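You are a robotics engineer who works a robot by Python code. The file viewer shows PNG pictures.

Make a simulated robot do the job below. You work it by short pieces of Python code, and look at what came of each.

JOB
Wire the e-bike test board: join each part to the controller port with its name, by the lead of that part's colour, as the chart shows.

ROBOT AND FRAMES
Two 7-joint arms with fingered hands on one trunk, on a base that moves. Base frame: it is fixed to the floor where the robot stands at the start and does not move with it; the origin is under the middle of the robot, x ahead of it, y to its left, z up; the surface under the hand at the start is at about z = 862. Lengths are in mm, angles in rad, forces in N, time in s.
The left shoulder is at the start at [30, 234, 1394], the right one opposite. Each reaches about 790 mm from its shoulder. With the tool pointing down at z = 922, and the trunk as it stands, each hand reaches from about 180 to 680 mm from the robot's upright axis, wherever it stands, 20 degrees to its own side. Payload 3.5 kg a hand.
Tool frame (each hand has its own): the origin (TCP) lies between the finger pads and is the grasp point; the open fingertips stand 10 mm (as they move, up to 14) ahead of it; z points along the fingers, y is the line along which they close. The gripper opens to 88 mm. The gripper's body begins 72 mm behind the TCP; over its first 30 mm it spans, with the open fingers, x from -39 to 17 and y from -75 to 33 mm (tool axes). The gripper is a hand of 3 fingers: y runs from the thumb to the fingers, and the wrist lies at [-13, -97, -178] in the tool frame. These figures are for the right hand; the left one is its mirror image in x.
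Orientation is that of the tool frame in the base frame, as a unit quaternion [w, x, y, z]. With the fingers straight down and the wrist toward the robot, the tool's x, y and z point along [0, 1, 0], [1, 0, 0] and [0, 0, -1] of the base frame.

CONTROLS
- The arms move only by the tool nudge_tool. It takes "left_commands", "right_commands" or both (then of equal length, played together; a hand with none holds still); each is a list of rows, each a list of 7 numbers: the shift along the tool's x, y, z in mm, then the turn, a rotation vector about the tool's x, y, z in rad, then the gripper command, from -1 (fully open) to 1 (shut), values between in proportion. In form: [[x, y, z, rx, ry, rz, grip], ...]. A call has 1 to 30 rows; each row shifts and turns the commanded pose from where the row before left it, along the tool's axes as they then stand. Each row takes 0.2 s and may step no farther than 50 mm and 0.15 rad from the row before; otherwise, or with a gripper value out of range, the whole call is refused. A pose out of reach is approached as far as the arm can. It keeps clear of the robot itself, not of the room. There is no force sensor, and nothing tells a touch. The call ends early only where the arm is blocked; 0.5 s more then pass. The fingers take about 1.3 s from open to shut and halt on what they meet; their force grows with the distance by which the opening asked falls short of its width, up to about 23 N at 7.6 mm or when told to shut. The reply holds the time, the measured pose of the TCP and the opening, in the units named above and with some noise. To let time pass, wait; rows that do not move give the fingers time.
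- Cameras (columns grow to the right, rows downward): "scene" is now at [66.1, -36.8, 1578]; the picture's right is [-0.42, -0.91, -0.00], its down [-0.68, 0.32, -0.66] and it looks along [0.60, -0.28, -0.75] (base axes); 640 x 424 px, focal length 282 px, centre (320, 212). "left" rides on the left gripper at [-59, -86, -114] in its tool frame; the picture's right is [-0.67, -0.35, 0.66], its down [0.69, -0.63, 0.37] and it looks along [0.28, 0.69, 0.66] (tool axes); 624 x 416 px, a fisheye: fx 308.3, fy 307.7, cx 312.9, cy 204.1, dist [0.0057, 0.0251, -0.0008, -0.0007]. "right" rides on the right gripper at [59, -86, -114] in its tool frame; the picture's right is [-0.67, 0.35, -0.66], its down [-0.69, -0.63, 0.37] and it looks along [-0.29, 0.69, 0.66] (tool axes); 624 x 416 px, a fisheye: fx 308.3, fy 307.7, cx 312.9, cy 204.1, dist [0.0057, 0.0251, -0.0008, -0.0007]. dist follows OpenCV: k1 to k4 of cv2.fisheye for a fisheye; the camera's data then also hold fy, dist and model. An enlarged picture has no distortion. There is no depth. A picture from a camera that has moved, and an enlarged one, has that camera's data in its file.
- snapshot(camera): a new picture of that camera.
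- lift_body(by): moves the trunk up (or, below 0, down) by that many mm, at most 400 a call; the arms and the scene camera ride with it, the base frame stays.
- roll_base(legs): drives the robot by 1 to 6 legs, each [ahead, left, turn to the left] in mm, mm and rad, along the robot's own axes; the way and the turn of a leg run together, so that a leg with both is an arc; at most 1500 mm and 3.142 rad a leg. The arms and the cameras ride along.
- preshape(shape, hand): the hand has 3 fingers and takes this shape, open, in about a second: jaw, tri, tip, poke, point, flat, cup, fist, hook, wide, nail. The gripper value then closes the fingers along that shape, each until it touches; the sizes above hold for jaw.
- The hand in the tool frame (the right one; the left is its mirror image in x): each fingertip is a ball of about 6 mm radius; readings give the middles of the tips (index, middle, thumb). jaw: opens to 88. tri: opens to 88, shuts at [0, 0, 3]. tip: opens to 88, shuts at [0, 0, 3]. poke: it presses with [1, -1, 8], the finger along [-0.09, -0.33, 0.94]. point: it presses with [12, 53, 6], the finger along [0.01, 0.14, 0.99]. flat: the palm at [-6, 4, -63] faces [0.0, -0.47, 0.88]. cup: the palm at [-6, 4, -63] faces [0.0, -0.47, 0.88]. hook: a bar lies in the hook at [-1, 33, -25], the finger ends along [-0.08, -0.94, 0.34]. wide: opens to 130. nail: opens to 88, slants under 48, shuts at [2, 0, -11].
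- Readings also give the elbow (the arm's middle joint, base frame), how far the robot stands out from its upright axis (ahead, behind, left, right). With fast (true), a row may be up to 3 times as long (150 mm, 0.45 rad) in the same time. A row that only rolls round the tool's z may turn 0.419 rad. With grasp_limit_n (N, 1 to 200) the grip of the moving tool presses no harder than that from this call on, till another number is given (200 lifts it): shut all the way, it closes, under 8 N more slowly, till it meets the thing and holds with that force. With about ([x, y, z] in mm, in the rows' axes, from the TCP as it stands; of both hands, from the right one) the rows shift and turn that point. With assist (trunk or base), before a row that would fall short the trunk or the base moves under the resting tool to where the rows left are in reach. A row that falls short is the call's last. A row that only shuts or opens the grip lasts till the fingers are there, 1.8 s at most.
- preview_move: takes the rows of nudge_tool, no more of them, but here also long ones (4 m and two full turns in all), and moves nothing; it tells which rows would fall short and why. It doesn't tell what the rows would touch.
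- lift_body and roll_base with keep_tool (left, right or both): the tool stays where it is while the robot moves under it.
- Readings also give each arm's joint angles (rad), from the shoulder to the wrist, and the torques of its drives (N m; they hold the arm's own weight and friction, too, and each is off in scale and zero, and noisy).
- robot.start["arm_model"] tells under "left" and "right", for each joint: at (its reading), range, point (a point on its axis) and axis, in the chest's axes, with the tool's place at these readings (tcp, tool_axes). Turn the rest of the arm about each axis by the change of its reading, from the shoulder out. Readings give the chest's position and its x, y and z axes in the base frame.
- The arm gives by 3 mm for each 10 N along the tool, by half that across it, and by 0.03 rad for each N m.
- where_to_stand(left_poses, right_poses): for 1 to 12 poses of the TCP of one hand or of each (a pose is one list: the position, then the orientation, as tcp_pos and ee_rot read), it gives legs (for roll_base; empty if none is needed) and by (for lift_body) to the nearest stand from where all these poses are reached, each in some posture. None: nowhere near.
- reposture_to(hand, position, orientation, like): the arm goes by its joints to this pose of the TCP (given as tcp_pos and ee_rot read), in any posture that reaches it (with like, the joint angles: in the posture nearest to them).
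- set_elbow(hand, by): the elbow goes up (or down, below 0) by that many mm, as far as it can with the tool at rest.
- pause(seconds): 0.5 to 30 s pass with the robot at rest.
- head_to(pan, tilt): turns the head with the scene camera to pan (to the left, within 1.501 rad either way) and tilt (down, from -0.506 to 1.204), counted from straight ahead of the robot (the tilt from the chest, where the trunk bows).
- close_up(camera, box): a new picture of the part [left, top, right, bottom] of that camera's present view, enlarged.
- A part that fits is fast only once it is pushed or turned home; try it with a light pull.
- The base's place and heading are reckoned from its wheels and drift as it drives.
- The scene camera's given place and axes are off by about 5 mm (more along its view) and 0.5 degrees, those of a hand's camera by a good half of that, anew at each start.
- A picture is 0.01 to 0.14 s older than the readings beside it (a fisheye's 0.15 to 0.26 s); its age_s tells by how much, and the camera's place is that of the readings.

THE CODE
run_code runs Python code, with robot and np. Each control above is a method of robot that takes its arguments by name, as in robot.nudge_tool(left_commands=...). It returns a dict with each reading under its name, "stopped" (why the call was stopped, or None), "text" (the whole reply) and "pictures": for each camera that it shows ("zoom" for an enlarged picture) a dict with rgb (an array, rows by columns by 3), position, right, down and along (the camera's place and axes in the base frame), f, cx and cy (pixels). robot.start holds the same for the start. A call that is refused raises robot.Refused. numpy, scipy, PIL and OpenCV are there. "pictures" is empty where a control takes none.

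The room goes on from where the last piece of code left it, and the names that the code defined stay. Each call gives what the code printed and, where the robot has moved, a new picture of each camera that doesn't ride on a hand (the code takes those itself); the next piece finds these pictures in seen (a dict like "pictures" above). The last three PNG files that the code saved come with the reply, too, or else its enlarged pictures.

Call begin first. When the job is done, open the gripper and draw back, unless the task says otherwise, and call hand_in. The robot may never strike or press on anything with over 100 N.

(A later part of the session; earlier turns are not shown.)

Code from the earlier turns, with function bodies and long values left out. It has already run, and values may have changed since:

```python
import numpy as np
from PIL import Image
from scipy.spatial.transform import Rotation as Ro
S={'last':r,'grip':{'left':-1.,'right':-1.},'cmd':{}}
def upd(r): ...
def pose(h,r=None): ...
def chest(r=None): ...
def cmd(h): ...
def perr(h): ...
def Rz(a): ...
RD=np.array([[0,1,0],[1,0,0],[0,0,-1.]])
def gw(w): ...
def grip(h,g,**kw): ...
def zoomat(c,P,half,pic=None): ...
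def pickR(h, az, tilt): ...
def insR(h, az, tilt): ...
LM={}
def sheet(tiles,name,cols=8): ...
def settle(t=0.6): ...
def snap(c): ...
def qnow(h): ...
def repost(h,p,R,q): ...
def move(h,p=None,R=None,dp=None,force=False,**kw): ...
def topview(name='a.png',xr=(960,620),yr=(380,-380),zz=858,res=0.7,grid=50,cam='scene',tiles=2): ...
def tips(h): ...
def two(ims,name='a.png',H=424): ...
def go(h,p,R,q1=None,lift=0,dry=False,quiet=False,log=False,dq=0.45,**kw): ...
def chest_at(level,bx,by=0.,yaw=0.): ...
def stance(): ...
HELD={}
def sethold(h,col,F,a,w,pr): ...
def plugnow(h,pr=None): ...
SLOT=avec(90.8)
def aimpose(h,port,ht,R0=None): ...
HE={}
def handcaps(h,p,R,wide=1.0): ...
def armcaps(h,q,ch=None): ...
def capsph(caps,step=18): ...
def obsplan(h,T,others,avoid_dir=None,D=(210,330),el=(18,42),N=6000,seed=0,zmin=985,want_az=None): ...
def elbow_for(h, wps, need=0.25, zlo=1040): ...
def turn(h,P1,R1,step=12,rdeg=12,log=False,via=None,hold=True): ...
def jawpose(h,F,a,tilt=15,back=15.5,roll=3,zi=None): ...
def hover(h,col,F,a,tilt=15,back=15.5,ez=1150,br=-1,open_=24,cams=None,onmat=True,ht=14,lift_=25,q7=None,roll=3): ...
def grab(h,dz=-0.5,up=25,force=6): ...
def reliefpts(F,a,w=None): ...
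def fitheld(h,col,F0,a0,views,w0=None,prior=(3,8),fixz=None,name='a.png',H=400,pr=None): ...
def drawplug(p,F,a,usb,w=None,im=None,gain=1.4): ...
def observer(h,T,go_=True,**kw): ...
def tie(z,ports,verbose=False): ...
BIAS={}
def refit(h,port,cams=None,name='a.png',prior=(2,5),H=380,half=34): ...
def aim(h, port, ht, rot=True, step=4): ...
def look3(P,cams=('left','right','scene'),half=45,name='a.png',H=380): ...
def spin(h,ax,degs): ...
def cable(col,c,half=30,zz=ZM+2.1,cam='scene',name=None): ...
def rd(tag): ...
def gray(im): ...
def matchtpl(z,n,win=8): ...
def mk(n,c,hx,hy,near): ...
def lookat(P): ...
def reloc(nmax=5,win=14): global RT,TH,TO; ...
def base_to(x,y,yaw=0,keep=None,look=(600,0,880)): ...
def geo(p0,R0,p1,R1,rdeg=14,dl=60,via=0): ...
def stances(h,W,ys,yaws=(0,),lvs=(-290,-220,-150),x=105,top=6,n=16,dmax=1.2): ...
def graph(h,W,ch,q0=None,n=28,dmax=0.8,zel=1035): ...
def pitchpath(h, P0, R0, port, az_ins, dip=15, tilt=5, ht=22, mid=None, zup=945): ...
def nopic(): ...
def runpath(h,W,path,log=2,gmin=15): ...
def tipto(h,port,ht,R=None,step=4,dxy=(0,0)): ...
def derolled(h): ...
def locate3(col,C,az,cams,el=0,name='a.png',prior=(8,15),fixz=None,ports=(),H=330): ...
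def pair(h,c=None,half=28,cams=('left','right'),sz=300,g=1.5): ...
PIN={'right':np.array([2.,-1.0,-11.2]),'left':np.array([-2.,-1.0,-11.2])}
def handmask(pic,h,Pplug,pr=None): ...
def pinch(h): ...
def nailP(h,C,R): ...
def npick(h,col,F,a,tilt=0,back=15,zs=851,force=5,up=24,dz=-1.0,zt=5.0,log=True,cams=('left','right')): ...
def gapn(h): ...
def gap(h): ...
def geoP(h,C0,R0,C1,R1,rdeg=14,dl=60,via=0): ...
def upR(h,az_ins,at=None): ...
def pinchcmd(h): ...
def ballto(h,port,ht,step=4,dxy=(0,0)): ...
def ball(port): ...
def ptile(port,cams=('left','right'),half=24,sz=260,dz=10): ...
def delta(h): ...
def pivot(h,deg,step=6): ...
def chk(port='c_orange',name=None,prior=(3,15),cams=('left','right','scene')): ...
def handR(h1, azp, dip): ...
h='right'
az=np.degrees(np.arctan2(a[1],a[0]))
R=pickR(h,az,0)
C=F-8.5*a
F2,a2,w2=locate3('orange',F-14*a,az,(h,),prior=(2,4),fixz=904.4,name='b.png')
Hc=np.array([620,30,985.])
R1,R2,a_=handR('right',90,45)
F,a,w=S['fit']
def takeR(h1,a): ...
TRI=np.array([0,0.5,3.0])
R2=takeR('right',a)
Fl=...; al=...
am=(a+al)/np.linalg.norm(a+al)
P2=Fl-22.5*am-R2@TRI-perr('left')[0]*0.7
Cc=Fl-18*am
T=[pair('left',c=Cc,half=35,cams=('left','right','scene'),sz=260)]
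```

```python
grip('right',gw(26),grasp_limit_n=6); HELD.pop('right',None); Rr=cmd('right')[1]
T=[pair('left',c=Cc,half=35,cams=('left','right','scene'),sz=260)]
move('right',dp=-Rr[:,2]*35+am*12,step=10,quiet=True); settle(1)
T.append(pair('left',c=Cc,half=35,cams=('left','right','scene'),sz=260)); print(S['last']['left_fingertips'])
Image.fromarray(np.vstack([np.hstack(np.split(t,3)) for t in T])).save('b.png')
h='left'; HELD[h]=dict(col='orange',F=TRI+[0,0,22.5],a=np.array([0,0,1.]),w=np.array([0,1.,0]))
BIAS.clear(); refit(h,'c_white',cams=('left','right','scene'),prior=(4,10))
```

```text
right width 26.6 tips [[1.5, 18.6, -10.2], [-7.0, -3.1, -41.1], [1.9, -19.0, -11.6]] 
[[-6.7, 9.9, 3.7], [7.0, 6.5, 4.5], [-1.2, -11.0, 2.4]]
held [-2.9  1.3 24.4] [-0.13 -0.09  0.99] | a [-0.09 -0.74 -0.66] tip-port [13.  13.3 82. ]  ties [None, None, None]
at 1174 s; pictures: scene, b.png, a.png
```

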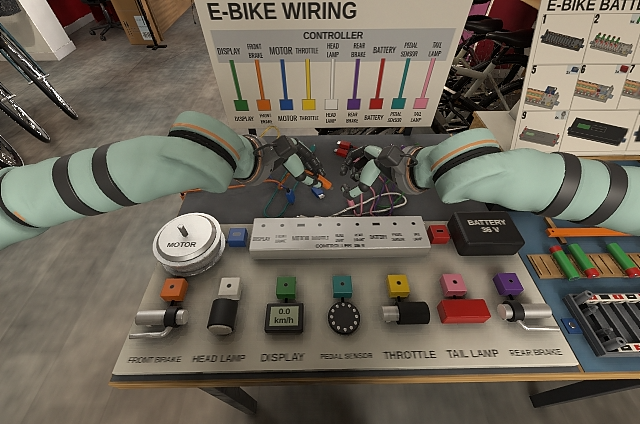

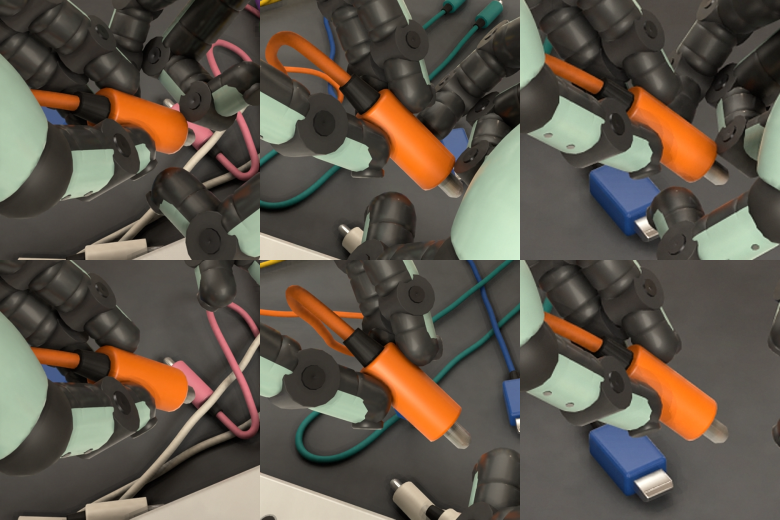

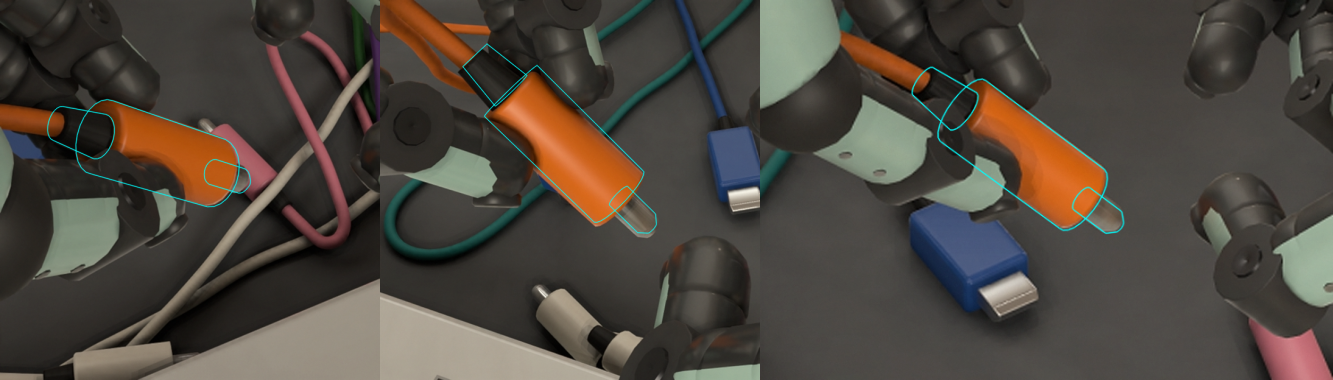

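```python
move('right',dp=[0,-60,10],step=25,quiet=True)
P,R=aimpose(h,LM['c_orange'],14); print(P,R[:,2]); assert turn(h,P,R,step=12,rdeg=15,via=10)
print(S['last']['left_fingertips'])
ob=obsplan('right',LM['c_orange']+[0,0,10],[armcaps('left',qnow('left'))],want_az=285,el=(15,30),zmin=965)
if ob: go('right',ob[0],ob[1],q1=ob[2])
refit(h,'c_orange',cams=('left','right','scene'),prior=(4,10)); ball('c_orange')
```

```text
[603.03 109.82 945.22] [ 0.1   0.13 -0.99]
left at [602.59 110.03 945.9 ] w 4.9 q [ 1.66  0.83 -1.37  2.1   1.47 -1.93  2.21] elbow [ 467.  388. 1153.]
[[-6.7, 9.9, 3.7], [7.0, 6.5, 4.5], [-0.6, -11.2, 3.4]]
observer right [680.  21. 971.] view from [-0.12 -0.92  0.36] dist 221 49
right at [680.74  22.1  970.5 ] elbow [ 450. -340. 1185.] q [ 1.8   0.98 -1.91  1.62  0.81  0.56  0.38]
held [-3.3  0.1 23. ] [-0.09 -0.05  0.99] | a [ 0.04  0.04 -1.  ] tip-port [-1.6 -0.7 14.6]  ties [[-0.5, 0.3, -0.1], [0.4, -0.2, -0.3], [-0.0, -0.1, -0.0]]
ball [-1.7 -0.8 17. ] lean 3.2 gap 19.6
at 1186 s; pictures: scene, a.png
```

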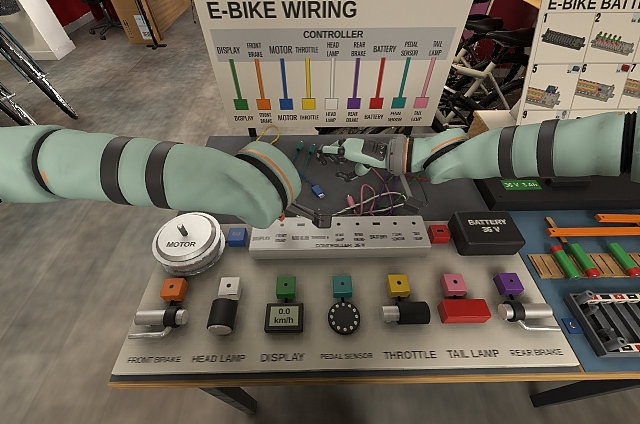

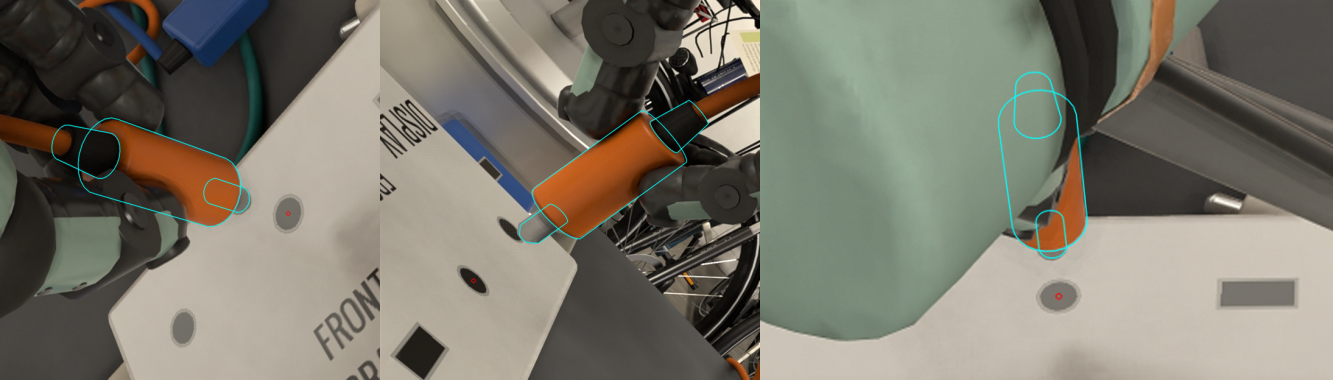

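```python
S['cams']=('left','right')
refit(h,'c_orange',name=None); aim(h,'c_orange',5); refit(h,'c_orange',name=None); aim(h,'c_orange',2); refit(h,'c_orange'); ball('c_orange')
```

```text
held [-3.6  0.1 22.8] [-0.1  -0.06  0.99] | a [ 0.04  0.04 -1.  ] tip-port [-1.8 -0.9 14.7]  ties [[-0.6, 0.4, -0.2], [0.2, -0.1, -0.3]]
left at [607.59 112.09 935.9 ] w 4.7 q [ 1.62  0.85 -1.35  2.08  1.45 -1.87  2.15] elbow [ 468.  396. 1143.]
held [-4.4 -1.6 24.2] [-0.12 -0.07  0.99] | a [-0.01 -0.03 -1.  ] tip-port [ 0.4 -0.4  4.4]  ties [[-0.1, -0.1, -0.1], [0.1, -0.1, -0.2]]
left at [606.79 111.36 933.6 ] w 5.9 q [ 1.63  0.84 -1.36  2.08  1.45 -1.9   2.17] elbow [ 468.  392. 1141.]
held [-4.7 -1.8 23. ] [-0.13 -0.11  0.99] | a [-0.04 -0.01 -1.  ] tip-port [-1.3 -0.5  3.1]  ties [[-0.8, 0.3, -0.4], [0.3, -0.2, -0.2]]
ball [-1.2 -0.5  5.5] lean 2.5 gap 18.1
at 1189 s; pictures: scene, a.png
```

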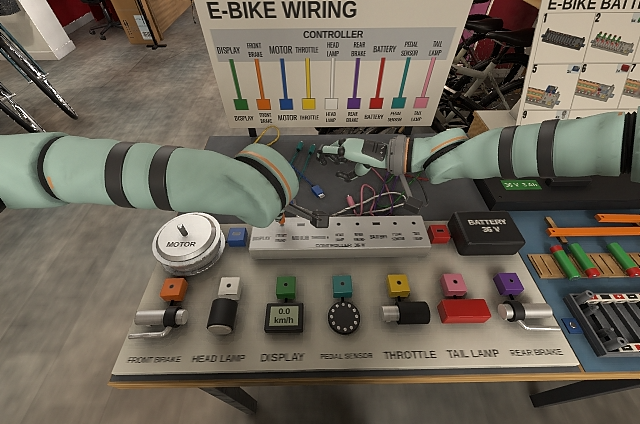

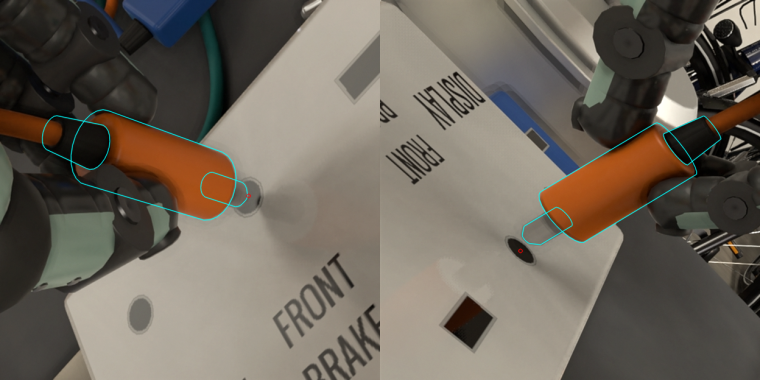

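```python
def wtile(o,port,half=26,sz=240,dz=14):
    return pair(o,c=LM[port]+[0,0,dz],half=half,cams=(o,),sz=sz,g=1.3)
move(h,dp=[1.1,0.45,-1],step=3,quiet=True); T=[]
for i in range(5):
    move(h,dp=[0,0,-3 if i else -4.5],step=3,quiet=True); settle(0.5); T.append(wtile('right','c_orange')); print(i,'lag',perr(h)[0],'z %.1f'%(pose(h)[0][2]-897.9),S['last']['left_fingertips'])
    if gap(h)<13: break
sheet(T,'a.png',5)
```

```text
0 lag [ 0.33 -0.23  1.58] z 31.4 [[-6.7, 8.4, 3.2], [8.4, 5.8, 4.4], [-0.4, -11.1, 3.7]]
1 lag [-0.51 -1.71  1.88] z 28.7 [[-6.6, 9.0, 2.1], [8.0, 5.2, 4.0], [0.2, -9.7, 3.4]]
2 lag [ 0.59 -1.52  3.68] z 27.5 [[-6.6, 9.0, 2.1], [7.7, 5.2, 3.0], [0.2, -9.7, 3.4]]
3 lag [-0.37 -0.06  2.68] z 23.5 [[-6.6, 9.0, 2.1], [7.7, 5.2, 3.0], [1.6, -9.2, 2.6]]
4 lag [ 0.65 -0.54  1.48] z 19.3 [[-6.6, 9.0, 2.1], [7.7, 5.2, 3.0], [1.6, -9.2, 2.6]]
at 1194 s; pictures: scene, a.png
```

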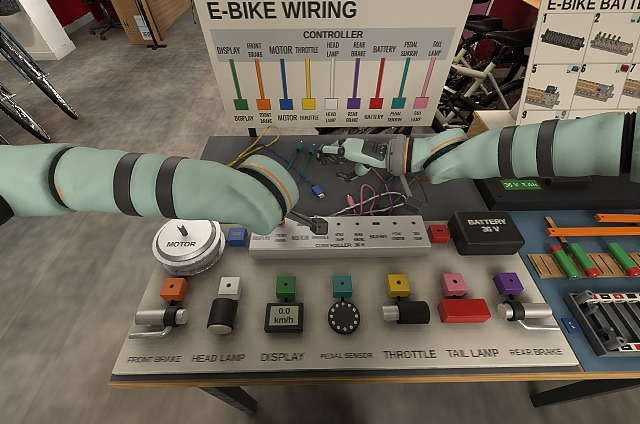

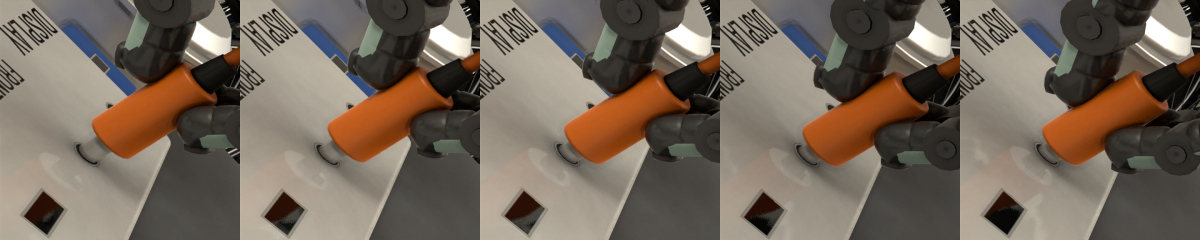

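```python
def stand(port,col,cams,name='a.png',d0=6,half=30):
    P=LM[port]; near=[k for k in LM if np.linalg.norm(LM[k]-P)<40 and k!=port]; views=[]
    for c in cams:
        pic=snap(c); d=np.linalg.norm(P-pic['position']); z=tie(zoomat(c,P+[0,0,14],max(half*pic['f']/d,14 if c=='scene' else 30),pic),near)
        if z['tie'] is None: z['position']=z['position']+BIAS.get(c,np.zeros(3))
        views.append(z)
    hh=[c for c in cams if c!='scene'] or ['left']
    F,a,w=fitheld(S.get('ins',hh[0]),col,P+[0,0,9-d0],np.array([0,0,-1.]),views,w0=SLOT,prior=(3,8),name=name,H=300)
    print('front over the socket %.1f, off'%(F[2]-P[2]),(F-P)[:2].round(1),'lean',(-np.degrees(a[:2])).round(1)); return F,a
S['ins']='left'; stand('c_orange','orange',('left','right'),name=None)
grip(h,1.0,grasp_limit_n=12); T=[]
for i in range(3):
    move(h,dp=[0,0,-2.5],step=3,quiet=True); settle(0.5); T.append(wtile('right','c_orange')); print(i,'lag',perr(h)[0],'z %.1f'%(pose(h)[0][2]-897.9),S['last']['left_fingertips'])
    if gap(h)<13: break
sheet(T,'b.png',5); stand('c_orange','orange',('left','right'))
```

```text
front over the socket 4.6, off [ 0.2 -0.1] lean [ 1.7 -0.6]
left width 4.1 tips [[-6.6, 9.0, 2.1], [8.1, 2.8, 2.8], [0.9, -8.1, 2.3]] 
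0 lag [ 0.48 -0.07  3.68] z 19.0 [[-8.0, 9.4, 3.1], [7.0, 3.2, 2.2], [1.0, -8.4, 1.0]]
1 lag [-0.23 -0.44  6.08] z 18.9 [[-8.0, 9.4, 3.1], [6.7, 3.2, 2.5], [1.0, -8.4, 1.0]]
2 lag [-1.42 -2.15  2.88] z 13.2 [[-8.0, 9.4, 3.1], [6.7, 3.2, 2.5], [1.0, -8.4, 1.0]]
front over the socket -0.1, off [ 0.  -1.6] lean [ 3.  -2.7]
at 1198 s; pictures: scene, b.png, a.png
```

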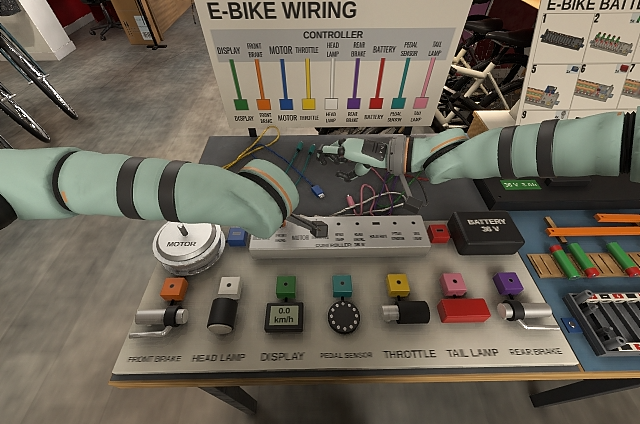

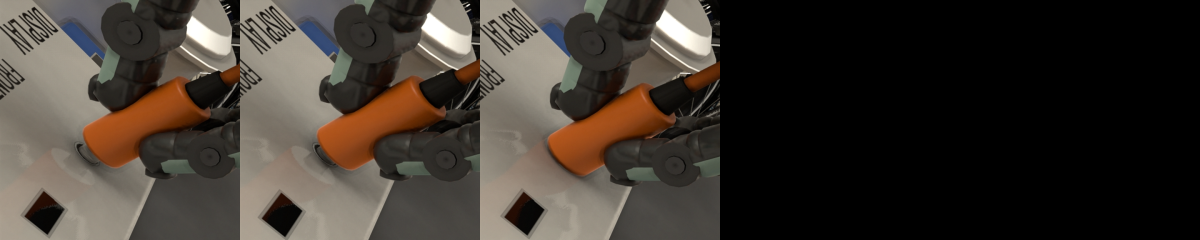

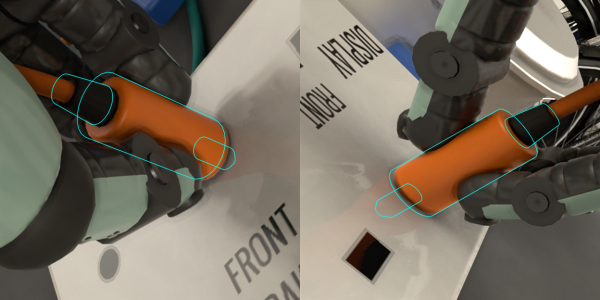

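```python
move(h,dp=[0,0,2.5],step=3,quiet=True); grip(h,1.0,grasp_limit_n=3); move(h,dp=[0,0,5],step=2.5,quiet=True); settle(0.5); print('lag',perr(h)[0]); T=[wtile('right','c_orange')]
grip(h,gw(28),grasp_limit_n=6); HELD.pop(h,None); move(h,dp=[0,0,25],step=10,quiet=True); settle(0.5); T.append(wtile('right','c_orange')); sheet(T,'b.png',5)
stand('c_orange','orange',('left','right')); move(h,dp=[-20,20,70],step=20,quiet=True)
```

```text
left width 4.0 tips [[-7.9, 10.0, 2.8], [8.0, 3.1, 2.6], [-1.0, -8.8, 2.0]] 
lag [ 1.09  0.58 -2.32]
left width 27.3 tips [[-7.8, 19.6, 3.5], [8.1, 20.1, 2.9], [-0.1, -21.5, 3.4]] 
front over the socket 0.0, off [ 0.1 -0.5] lean [ 2.6 -2.2]
at 1205 s; pictures: scene, b.png, a.png
```

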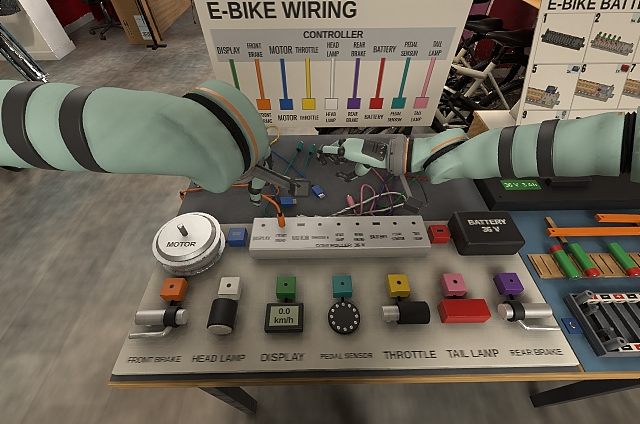

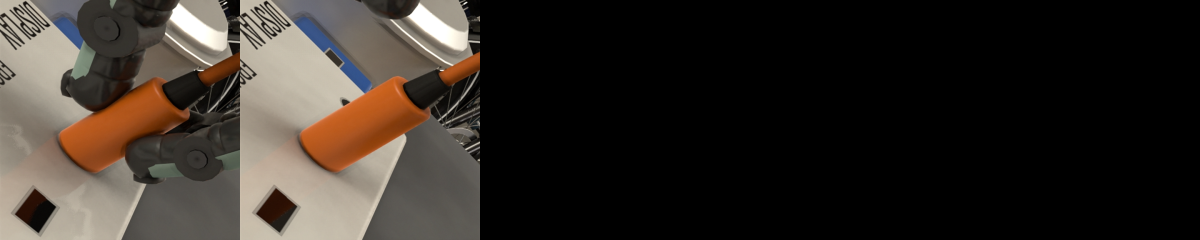

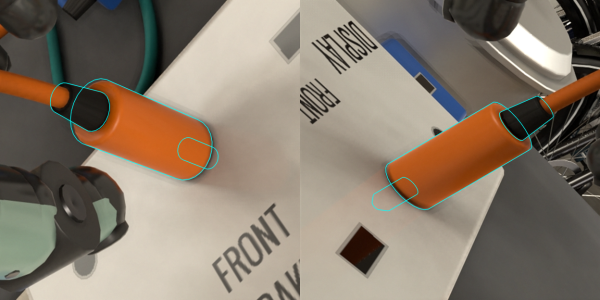

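```python
def park(hs=('left','right')):
    x,y,yaw,lv=stance()
    for h_ in hs:
        s=1 if h_=='left' else -1
        go(h_,np.array([x,y,0])+Rz(yaw)@[450,330*s,1070],Rz(yaw-15*s)@RD,br=-1,lift=20,quiet=True)
park(); lookat((760,20,860)); topview('a.png',xr=(960,570),yr=(380,-330),res=0.55,tiles=3)
```

```text
at 1218 s; pictures: scene, a.png
```

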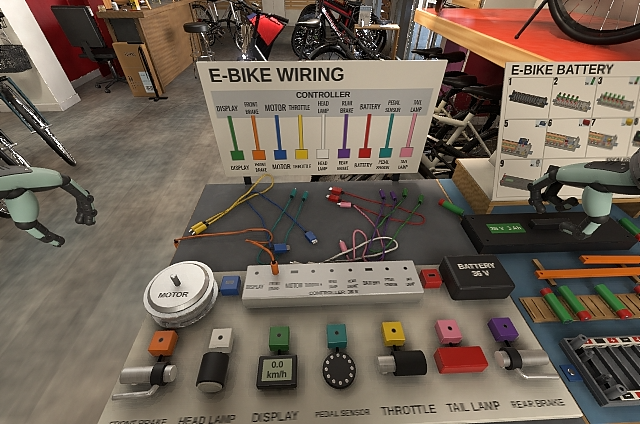

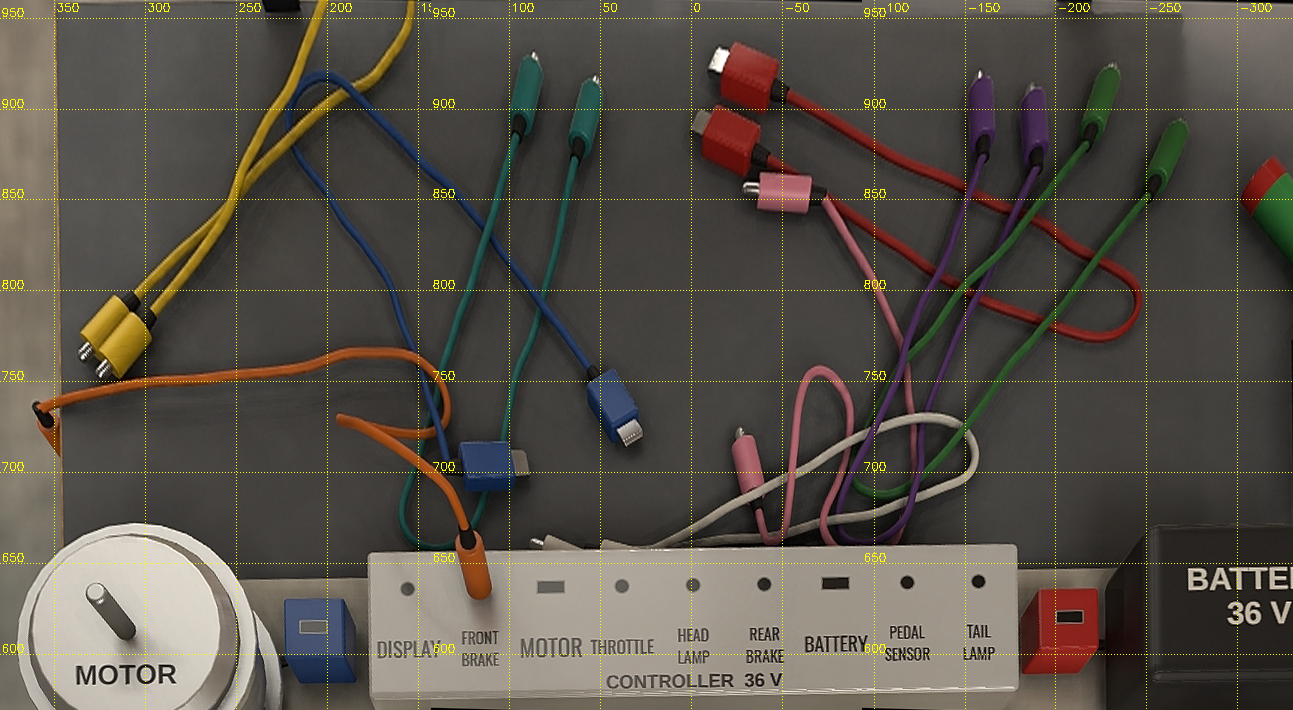

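```python
OTH={'left':'right','right':'left'}; SG={'right':1,'left':-1}; J={}
def usbc(col): return col in('red','blue')
def gpt(h,usb): return np.array([-2.*SG[h],0,3.2]) if usb else PIN[h]
def pickposes(h,F,a,usb,tilt=0,back=None,zs=851):
    back=back or (11 if usb else 8.5); R=pickR(h,np.degrees(np.arctan2(a[1],a[0])),tilt); C=F-back*a; C=np.array([C[0],C[1],zs+(6.2 if usb else 5)]); return C,R
def geoG(g,C0,R0,C1,R1,**kw): return [(c-R@g,R) for c,R in geo(C0,R0,C1,R1,**kw)]
def tohand(h,C,R,Hc,usb,azp,dip=45,up=60):
    g=gpt(h,usb); R1=insR(h,azp,dip); Rm=pickR(h,azp+180,0); W=[(C+[0,0,up]-R@g,R)]; C1=C+[0,0,up]
    ang=np.degrees(np.linalg.norm(Ro.from_matrix(R.T@Rm).as_rotvec()))
    if ang>35:
        Cm=C1+(Hc-C1)*0.6; W+=geoG(g,C1,R,Cm,Rm,rdeg=16); W+=geoG(g,Cm,Rm,Hc,R1,rdeg=16)
    else: W+=geoG(g,C1,R,Hc,R1,rdeg=16)
    return W
def takeR2(R1,a,usb):
    y=-R1[:,2] if usb else R1[:,1]; y=y-a*(a@y); y/=np.linalg.norm(y); return np.stack([np.cross(y,a),y,a],1)
def planend(h1,F,a,port,ys,tilt=0,lvs=(-250,),yawi=0,azps=(90,),dys=(0,),hx=620,top=5,n=16,hz=985):
    h2=OTH[h1]; usb=usbc(port[2:]); C,R=pickposes(h1,F,a,usb,tilt); out=[]
    for y in ys:
      for lv in lvs:
        ch=chest_at(lv,105,y,0)
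        for azp in azps:
          for dy in dys:
            Hc=np.array([hx,y+dy,hz]); W=[(C-R@gpt(h1,usb),R)]+tohand(h1,C,R,Hc,usb,azp*SG[h1]); p1,c1=graph(h1,W,ch,n=n,dmax=1.0)
            if not p1: print(y,lv,azp,dy,'h1',c1); continue
            R1=W[-1][1]; a_=R1@[-SG[h1],0,0]; R2=takeR2(R1,a_,usb)
            W2=[(Hc-a_*95,R2),(Hc-a_*15,R2)]+geo(Hc-a_*15,R2,LM[port]+[0,0,55],Rz(yawi)@RD,rdeg=16)+[(LM[port]+[0,0,15],Rz(yawi)@RD)]; p2,c2=graph(h2,W2,ch,n=n,dmax=1.0)
            if not p2: print(y,lv,azp,dy,'h2',c2); continue
            out.append((c1+c2,y,lv,azp,dy,c1,c2,p1[0][4:].round(1),p1[-1][4:].round(1),p2[1][4:].round(1),p2[-1][4:].round(1)))
    out.sort(key=lambda o:o[0])
    for o in out[:top]: print(np.round(o[:7],1),*o[7:])
def find(col,xy,az,cams=('scene',),zs=851,name='a.png',prior=(10,20)):
    z=zs+(5.2 if usbc(col) else 6.8); return locate3(col,[xy[0],xy[1],z],az,cams,prior=prior,fixz=z,name=name)
F,a,w=find('blue',(703,112),-90)
planend('right',F,a,'p_blue',(40,120),azps=(70,90),dys=(0,60),yawi=-15)
```

```text
blue front [705.99  98.72 856.14] az -86.7 el -0.3 w [ 1.    0.06 -0.08]
[   3.1  120.  -250.    90.     0.     0.8    2.3] [ 1.3 -1.3  1.8] [ 1.1 -1.   2.1] [0.2 0.8 0.9] [ 1.2 -1.2  1.9]
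[   3.1  120.  -250.    90.    60.     0.7    2.4] [ 1.3 -1.3  1.8] [ 1.  -1.   2.4] [-2.3 -1.  -1.9] [-2.5  1.  -1.7]
[   3.7   40.  -250.    90.     0.     1.1    2.6] [ 1.3 -1.3  1.8] [ 1.1 -1.   2.1] [-2.2 -0.9 -2. ] [-2.6  1.1 -2. ]
[   4.4   40.  -250.    70.     0.     1.8    2.6] [ 1.3 -1.3  1.8] [ 1.  -1.5  2.7] [-2.2 -1.5 -1.6] [-2.6  0.8 -1.7]
[   5.4  120.  -250.    70.     0.     1.6    3.8] [ 1.3 -1.3  1.8] [ 1.  -1.5  2.7] [-2.  -1.6 -1.7] [-2.5  1.  -1.7]
at 1218 s; pictures: a.png
```

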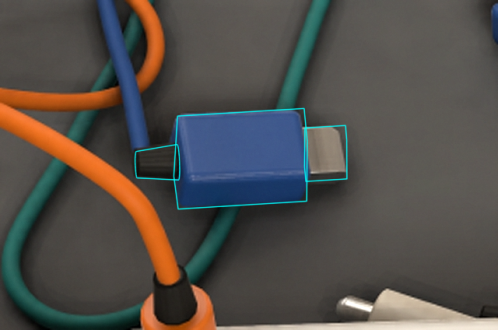

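```python
DONE={'c_orange'}
def boxes():
    B={'mat':((348,-835,800),(975,348,851)),'board':((365,-335,800),(641,335,862)),'ctrl':((553,-162,860),(630,167,898)),'batt':((555,-322,860),(628,-222,903)),
       'chart':((952,-260,851),(990,310,1250)),'shaft':((568,273,860),(582,287,941)),'nb_pack':((560,-800,851),(830,-345,905))}
    for k,P in LM.items():
        if k.startswith('p_'): B[k]=((P[0]-16,P[1]-16,860),(P[0]+16,P[1]+16,886))
        if k in DONE: wy=10 if usbc(k[2:]) else 6.5; B['plug_'+k]=((P[0]-6.5,P[1]-wy,P[2]),(P[0]+6.5,P[1]+wy,P[2]+38))
    for c,t in dict(orange=892,white=900,green=876,teal=876,yellow=894,pink=884,purple=892).items(): y=LM['p_'+c][1]; B['part_'+c]=((400,y-42,860),(472,y+42,t))
    return B
def clear(h,p,R,q=None,skip=0,ignore=()):
    sp=capsph(handcaps(h,p,R) if q is None else armcaps(h,q),step=9); sp=sp[np.linalg.norm(sp[:,:3]-p,axis=1)>skip]; out={}
    for k,(lo,hi) in boxes().items():
        if k in ignore: continue
        d=np.linalg.norm(np.maximum(np.maximum(np.array(lo)-sp[:,:3],sp[:,:3]-np.array(hi)),0),axis=1)-sp[:,3]; out[k]=d.min()
    r=np.maximum(np.hypot(sp[:,0]-575,sp[:,1]-280)-60,0); out['motor']=(np.hypot(r,np.maximum(sp[:,2]-912,0))-sp[:,3]).min()
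    return [(k,round(float(v))) for k,v in sorted(out.items(),key=lambda x:x[1])[:3]]
C,R=pickposes('right',F,a,True); print(clear('right',C-R@gpt('right',True),R,skip=30))
```

```text
[('plug_c_orange', 8), ('mat', 21), ('ctrl', 28)]
at 1218 s; pictures: none, as the robot has not moved
```

```python
def shape(h,s,wd,lim=6):
    if S['last'][h+'_shape']!=s: upd(robot.preshape(shape=s,hand=h))
    S['grip'][h]=gw(wd); upd(robot.nudge_tool(**{h+'_commands':[[0,0,0,0,0,0,gw(wd)]]},grasp_limit_n=lim))
def carry(h,W,dmax=1.0,hold=True,n=28):
    path,c=graph(h,W,chest(),q0=qnow(h),dmax=dmax,n=n); assert path,c
    g0=gap(h)
    for i,((p,R),q) in enumerate(zip(W,path)):
        assert repost(h,p,R,q),'stopped'
        assert np.abs(qnow(h)-q).max()<0.7,('posture',qnow(h),q)
        assert not hold or gap(h)>g0-4.5,('lost',i,gap(h),g0)
    return True
def approach(h1,port,F,a,tilt=0,zs=851,azp=90,dy=0,hx=620,hz=1000,back=None,open_=None,ht=15,lift_=20):
    col=port[2:]; usb=usbc(col); C,R=pickposes(h1,F,a,usb,tilt,back,zs); g=gpt(h1,usb); Hc=np.array([hx,stance()[1]+dy,hz])
    J.clear(); J.update(h1=h1,h2=OTH[h1],port=port,col=col,usb=usb,tilt=tilt,zs=zs,azp=azp*SG[h1],Hc=Hc,back=back or (11 if usb else 8.5))
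    W=[(C-R@g,R)]+tohand(h1,C,R,Hc,usb,J['azp']); path,c=graph(h1,W,chest(),dmax=1.0); assert path,c
    print('clear',clear(h1,C-R@g,R,path[0],skip=30,ignore=('mat',)))
    shape(h1,'jaw' if usb else 'nail',open_ or (31 if usb else 23))
    assert go(h1,W[1][0],R,q1=path[1],lift=lift_,quiet=True)
    assert repost(h1,C+[0,0,ht]-R@g,R,path[0]); settle(0.6)
    F2,a2,w2=locate3(col,F-14*a,np.degrees(np.arctan2(a[1],a[0])),(h1,),el=np.degrees(np.arcsin(a[2])),prior=(3,4),fixz=F[2]); print('shift',F2-F); J.update(F=F2,a=(a+a2)/np.linalg.norm(a+a2),err=perr(h1)[0])
approach('right','p_blue',F+[0,0,2],a)
```

```text
clear [('plug_c_orange', 8), ('ctrl', 28), ('board', 40)]
blue front [701.81  93.96 858.12] az -86.8 el 0.0 w [ 1.    0.06 -0.06]
shift [-4.18 -4.76 -0.02]
at 1231 s; pictures: scene, a.png
```

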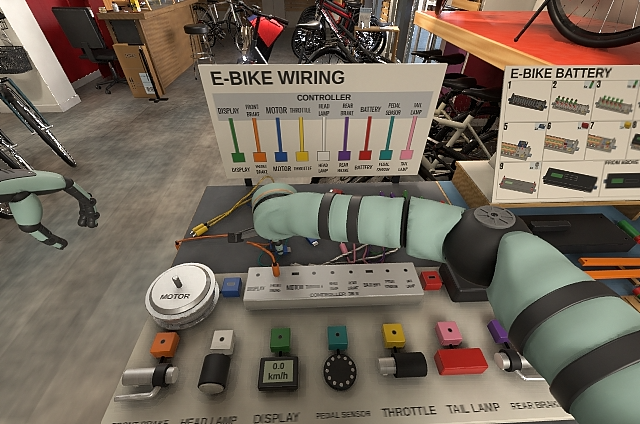

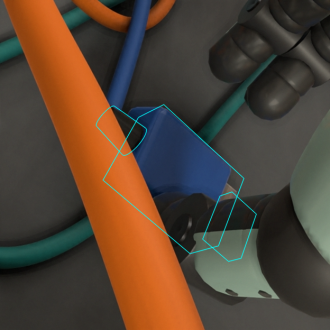

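```python
def pickup(dz=-1.5,force=None,up=30,hold=None):
    h=J['h1']; usb=J['usb']; F,a=J['F'],J['a']; C,R=pickposes(h,F,a,usb,J['tilt'],J['back'],J['zs']); g=gpt(h,usb); e=J['err']*[1,1,0.5]
    move(h,C+[0,0,10]-R@g-e,R,step=6,quiet=True); move(h,C+[0,0,dz]-R@g-e,step=4,quiet=True); settle(0.5); tp=tips(h)[:,2].round(1); T=[pair(h,c=pose(h)[0]+R@g,cams=(h,),sz=240)]
    S['grip'][h]=1.0; upd(robot.nudge_tool(**{h+'_commands':[[0,0,0,0,0,0,1.0]]},grasp_limit_n=force or (10 if usb else 7))); settle(0.5); T.append(pair(h,c=pose(h)[0]+R@g,cams=(h,),sz=240))
    move(h,dp=[0,0,6],step=3,quiet=True); settle(0.5); move(h,dp=[0,0,up-6],step=8,quiet=True)
    upd(robot.nudge_tool(**{h+'_commands':[[0,0,0,0,0,0,1.0]]},grasp_limit_n=hold or (15 if usb else 12))); settle(0.5); T.append(pair(h,c=pose(h)[0]+R@g,cams=(h,),sz=240))
    t=np.array(S['last'][h+'_fingertips']); at=R.T@a; pc=g.copy(); pc[1]=((t[0,1]+(t[1,1] if usb else t[0,1]))/2+t[2,1])/2
    HELD[h]=dict(col=J['col'],F=pc+J['back']*at,a=at,w=np.array([0,1.,0])); print('tips z',tp,'gap %.1f'%gap(h),t.round(1).tolist()); sheet(T,'a.png',3)
    return gap(h)>(22 if usb else 16)
J['F']=F+[-2.5,-3,2]; pickup(dz=0)
```

```text
tips z [859.1 859.5 859.6] gap 27.0 [[5.6, 12.8, 3.3], [-9.2, 16.5, 3.2], [-0.5, -12.3, 2.5]]
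at 1238 s; pictures: scene, a.png
```

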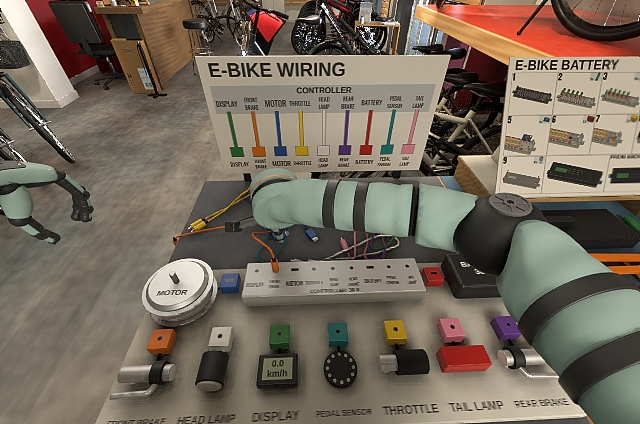

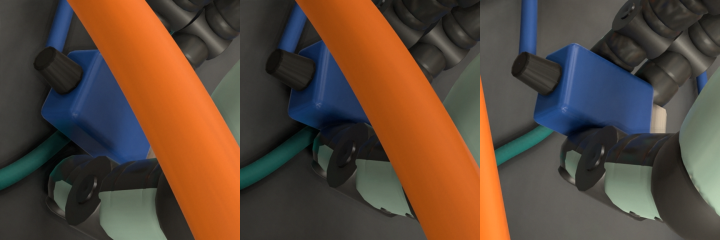

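```python
def present(name='a.png'):
    h=J['h1']; usb=J['usb']; g=gpt(h,usb); p,R=cmd(h); W=tohand(h,p+R@g,R,J['Hc'],usb,J['azp'],up=30); carry(h,W)
    BIAS.pop(h,None); refit(h,'c_white',cams=(h,'scene'),name=name,prior=(3,12),H=300); print('gap %.1f'%gap(h),S['last'][h+'_fingertips'])
lookat((620,40,930)); present()
```

```text
held [-11.1   4.1   0.8] [-0.96  0.27 -0.03] | a [ 0.27 -0.7  -0.66] tip-port [18.4 23.1 92.4] yaw -72.8 ties [None, None]
gap 26.8 [[6.6, 12.7, 4.2], [-9.5, 15.6, 1.8], [-1.7, -12.6, 1.9]]
at 1244 s; pictures: scene, a.png
```

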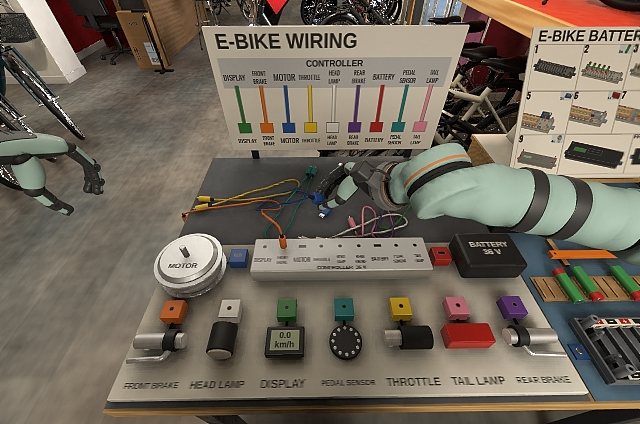

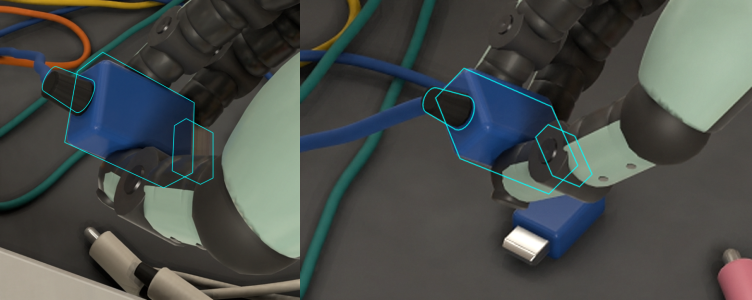

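```python
def takepose(F,a,w,back=22.5):
    R1=pose(J['h1'])[1]
    if J['usb']: y=np.cross(a,w); y*=np.sign(y@-R1[:,2])
    else: y=R1[:,1]
    y=y-a*(a@y); y/=np.linalg.norm(y); R2=np.stack([np.cross(y,a),y,a],1); return F-back*a-R2@(np.array([0,-0.3,3]) if J['usb'] else TRI),R2
def lineup(yawi=0,standoff=28,open_=32,name='a.png'):
    h1,h2=J['h1'],J['h2']; F,a,w=S['fit']; P2,R2=takepose(F,a,w); port=J['port']; J['yawi']=yawi
    W=[(P2-a*90,R2),(P2-a*standoff,R2),(P2,R2)]+geo(P2,R2,LM[port]+[0,0,55],Rz(yawi)@RD,rdeg=16)+[(LM[port]+[0,0,15],Rz(yawi)@RD)]
    path,c=graph(h2,W,chest(),dmax=1.0); assert path,c
    print('take posture',path[2].round(1),clear(h2,P2,R2,path[2]))
    shape(h2,'tri',open_); assert go(h2,W[0][0],R2,q1=path[0],quiet=True,lift=15)
    assert repost(h2,*W[1],path[1]); settle(0.6); remeasure(name)
def remeasure(name='a.png'):
    h1,h2=J['h1'],J['h2']; F,a,w=S['fit']; pic=snap(h2); C=F-14*a; z=zoomat(h2,C,36*pic['f']/np.linalg.norm(C-pic['position']),pic)
    Fl,al,wl=fitheld(h2,J['col'],F,a,[z],w0=w,prior=(4,3),name=None); print('h2 camera says',(Fl-F).round(1),(al-a).round(2)); J['seen']=(Fl,(a+al)/np.linalg.norm(a+al),wl); J['err2']=perr(h2)[0]
    two([drawplug(z,Fl,al,J['usb'],wl)]+np.split(pair(h2,c=F-30*a,half=48,cams=(h1,'scene'),sz=300),2),name,H=300)
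lineup(yawi=-15)
```

```text
take posture [ 1.4  1.1 -1.3  1.9  0.4  0.2  0.8] [('shaft', 70), ('plug_c_orange', 70), ('motor', 94)]
h2 camera says [ 5.1 -0.8  0.7] [ 0.1   0.05 -0.  ]
at 1252 s; pictures: scene, a.png
```

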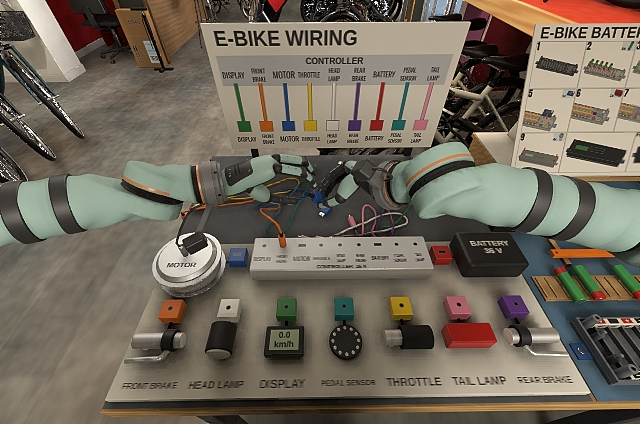

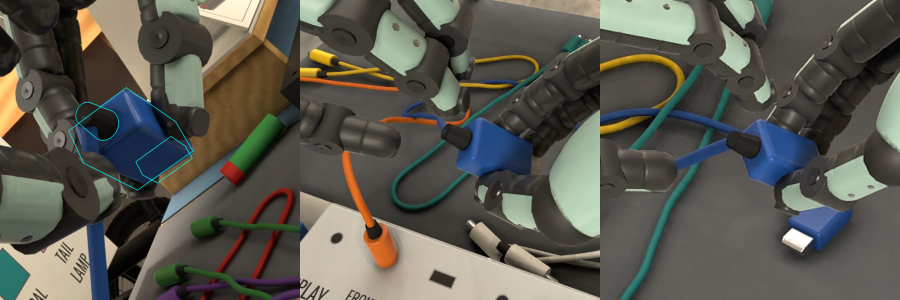

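```python
BIAS.clear(); refit('right','c_white',cams=('left','right','scene'),prior=(5,20),H=420,half=28); print(S['last']['right_fingertips'],S['fit'],S['score'])
```

```text
held [-9.4  2.5  0.9] [-0.96  0.27 -0.02] | a [ 0.27 -0.69 -0.67] tip-port [18.  23.3 93.5] yaw -74.4 ties [None, None, None]
[[4.9, 12.9, 4.1], [-9.0, 17.1, 2.9], [0.1, -11.3, 1.8]] (array([623.64,  31.88, 997.39]), array([ 0.27, -0.69, -0.67]), array([0.96, 0.25, 0.13])) 503.55494867215856
at 1253 s; pictures: scene, a.png
```

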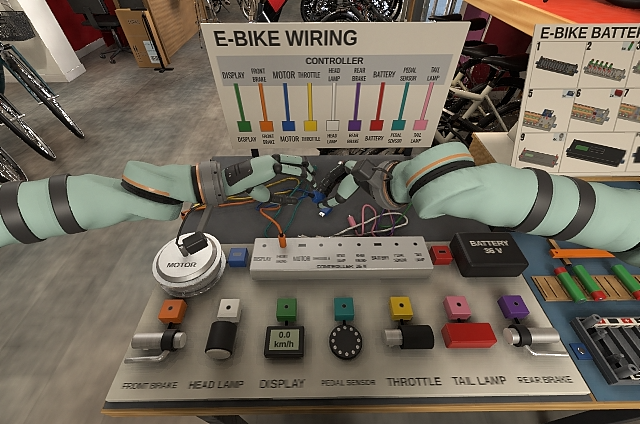

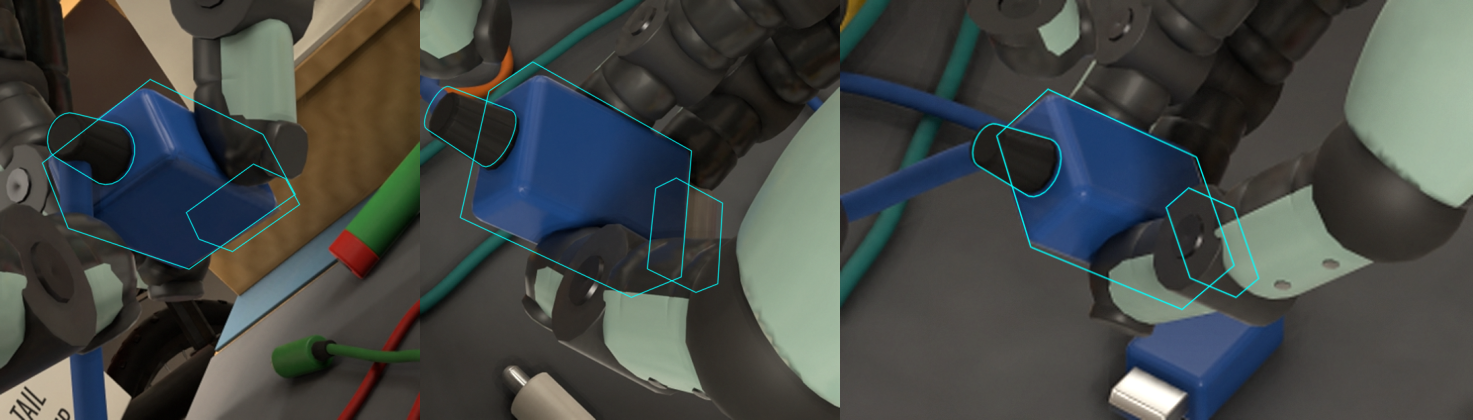

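```python
def trio(c,half=35,sz=260): return np.hstack(np.split(pair('left',c=c,half=half,cams=('left','right','scene'),sz=sz),3))
def take(back=22.5,force=None):
    h2=J['h2']; F,a,w=J['seen']; P2,R2=takepose(F,a,w,back); P2=P2-0.7*J['err2']; Cc=F-18*a
    move(h2,P2-a*10,R2,step=6,quiet=True,force=True); move(h2,P2,step=4,quiet=True,force=True); settle(0.5); T=[trio(Cc)]
    S['grip'][h2]=1.0; upd(robot.nudge_tool(**{h2+'_commands':[[0,0,0,0,0,0,1.0]]},grasp_limit_n=force or (10 if J['usb'] else 6))); settle(0.5); T.append(trio(Cc))
    print(S['last'][h2+'_fingertips'],'gap %.1f'%gap(h2)); Image.fromarray(np.vstack(T)).save('b.png'); sethold(h2,J['col'],F,a,w,pose(h2))
J['seen']=S['fit']; J['err2']=perr('left')[0]; take(back=21)
```

```text
[[-6.8, 9.0, 3.3], [7.0, 8.8, 2.7], [-0.1, -11.9, 1.9]] gap 20.8
at 1258 s; pictures: scene, b.png
```

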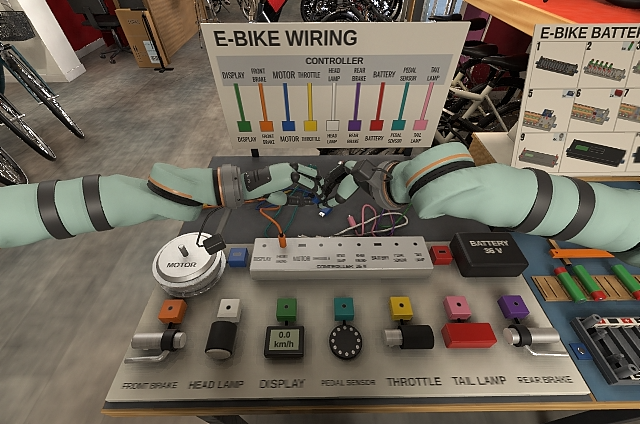

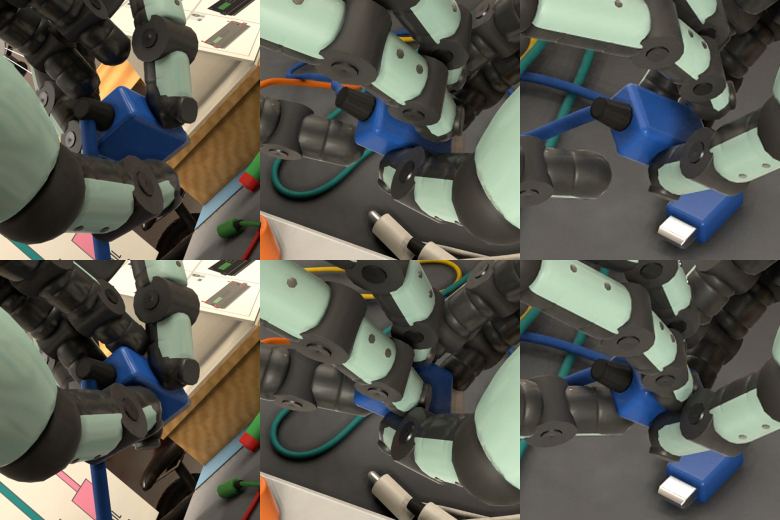

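```python
def letgo():
    h1,h2=J['h1'],J['h2']; F,a,w=plugnow(h2); S['grip'][h1]=gw(36 if J['usb'] else 27); upd(robot.nudge_tool(**{h1+'_commands':[[0,0,0,0,0,0,S['grip'][h1]]]})); HELD.pop(h1,None)
    z1=cmd(h1)[1][:,2]; move(h1,dp=-z1*30+a*12,step=10,quiet=True,force=True); settle(0.5)
    BIAS.clear(); refit(h2,'c_white',cams=(h2,h1),prior=(3,8),name=None); move(h1,dp=np.r_[-z1[:2]/np.linalg.norm(z1[:2])*70,15],step=25,quiet=True,force=True)
def deliver(ht=14,via=None,yawi=None):
    h=J['h2']; port=J['port']; yawi=J['yawi'] if yawi is None else yawi; P,R=aimpose(h,LM[port],ht,Rz(yawi)@RD); p0,R0=cmd(h); top=P.copy(); top[2]=max(P[2]+30,min(p0[2],990))
    W=[]
    for v in (via or []): W+=geo(p0,R0,v,R0); p0=np.array(v,float)
    W+=geo(p0,R0,top,R,rdeg=16)+[(P,R)]; print('clear at seat',clear(h,P-[0,0,ht+9+6],R,skip=25,ignore=(port,'ctrl') if port[0]=='c' else (port,))); carry(h,W)
def watch(want_az=None,el=(15,32),zmin=975,D=(200,330)):
    h1,h2=J['h1'],J['h2']; P=LM[J['port']]; p,R=cmd(h2); own=R@HE[h2][0]; own[2]=0; own/=np.linalg.norm(own)
    for seed,e in ((0,el),(1,(el[0],el[1]+12))):
        ob=obsplan(h1,P+[0,0,8],[armcaps(h2,qnow(h2))]+[[(LM[k],LM[k]+[0,0,36],7) for k in DONE]+[(np.array([575,280,870.]),np.array([575,280,935.]),7)]]*0,want_az=want_az,avoid_dir=own*0.7,el=e,zmin=zmin,seed=seed,D=D)
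        if ob: break
    assert ob and go(h1,ob[0],ob[1],q1=ob[2],quiet=True); S['cams']=(h2,h1); BIAS.clear()
def align(name='a.png'):
    h=J['h2']; port=J['port']
    refit(h,port,name=None,prior=(4,10)); aim(h,port,6); refit(h,port,name=None); aim(h,port,2.5); refit(h,port,name=name,H=330); print('gap %.1f'%gap(h))
letgo(); deliver(); watch(want_az=290); refit('left','p_blue',prior=(4,10))
```

```text
held [ 3.6 -1.2 23.6] [0.07 0.   1.  ] | a [ 0.34 -0.68 -0.65] tip-port [21.3 25.3 93. ] yaw -70.6 ties [None, None]
clear at seat [('motor', 17), ('ctrl', 30), ('shaft', 46)]
observer right [ 671.  114. 1009.] view from [ 0.01 -0.85  0.52] dist 255 28
held [ 1.4 -2.  24.3] [ 0.04 -0.02  1.  ] | a [-0.02 -0.04 -1.  ] tip-port [-0.8 -1.6 13.8] yaw -7.3 ties [None, [-0.2, 0.4, 0.7]]
at 1275 s; pictures: scene, a.png
```

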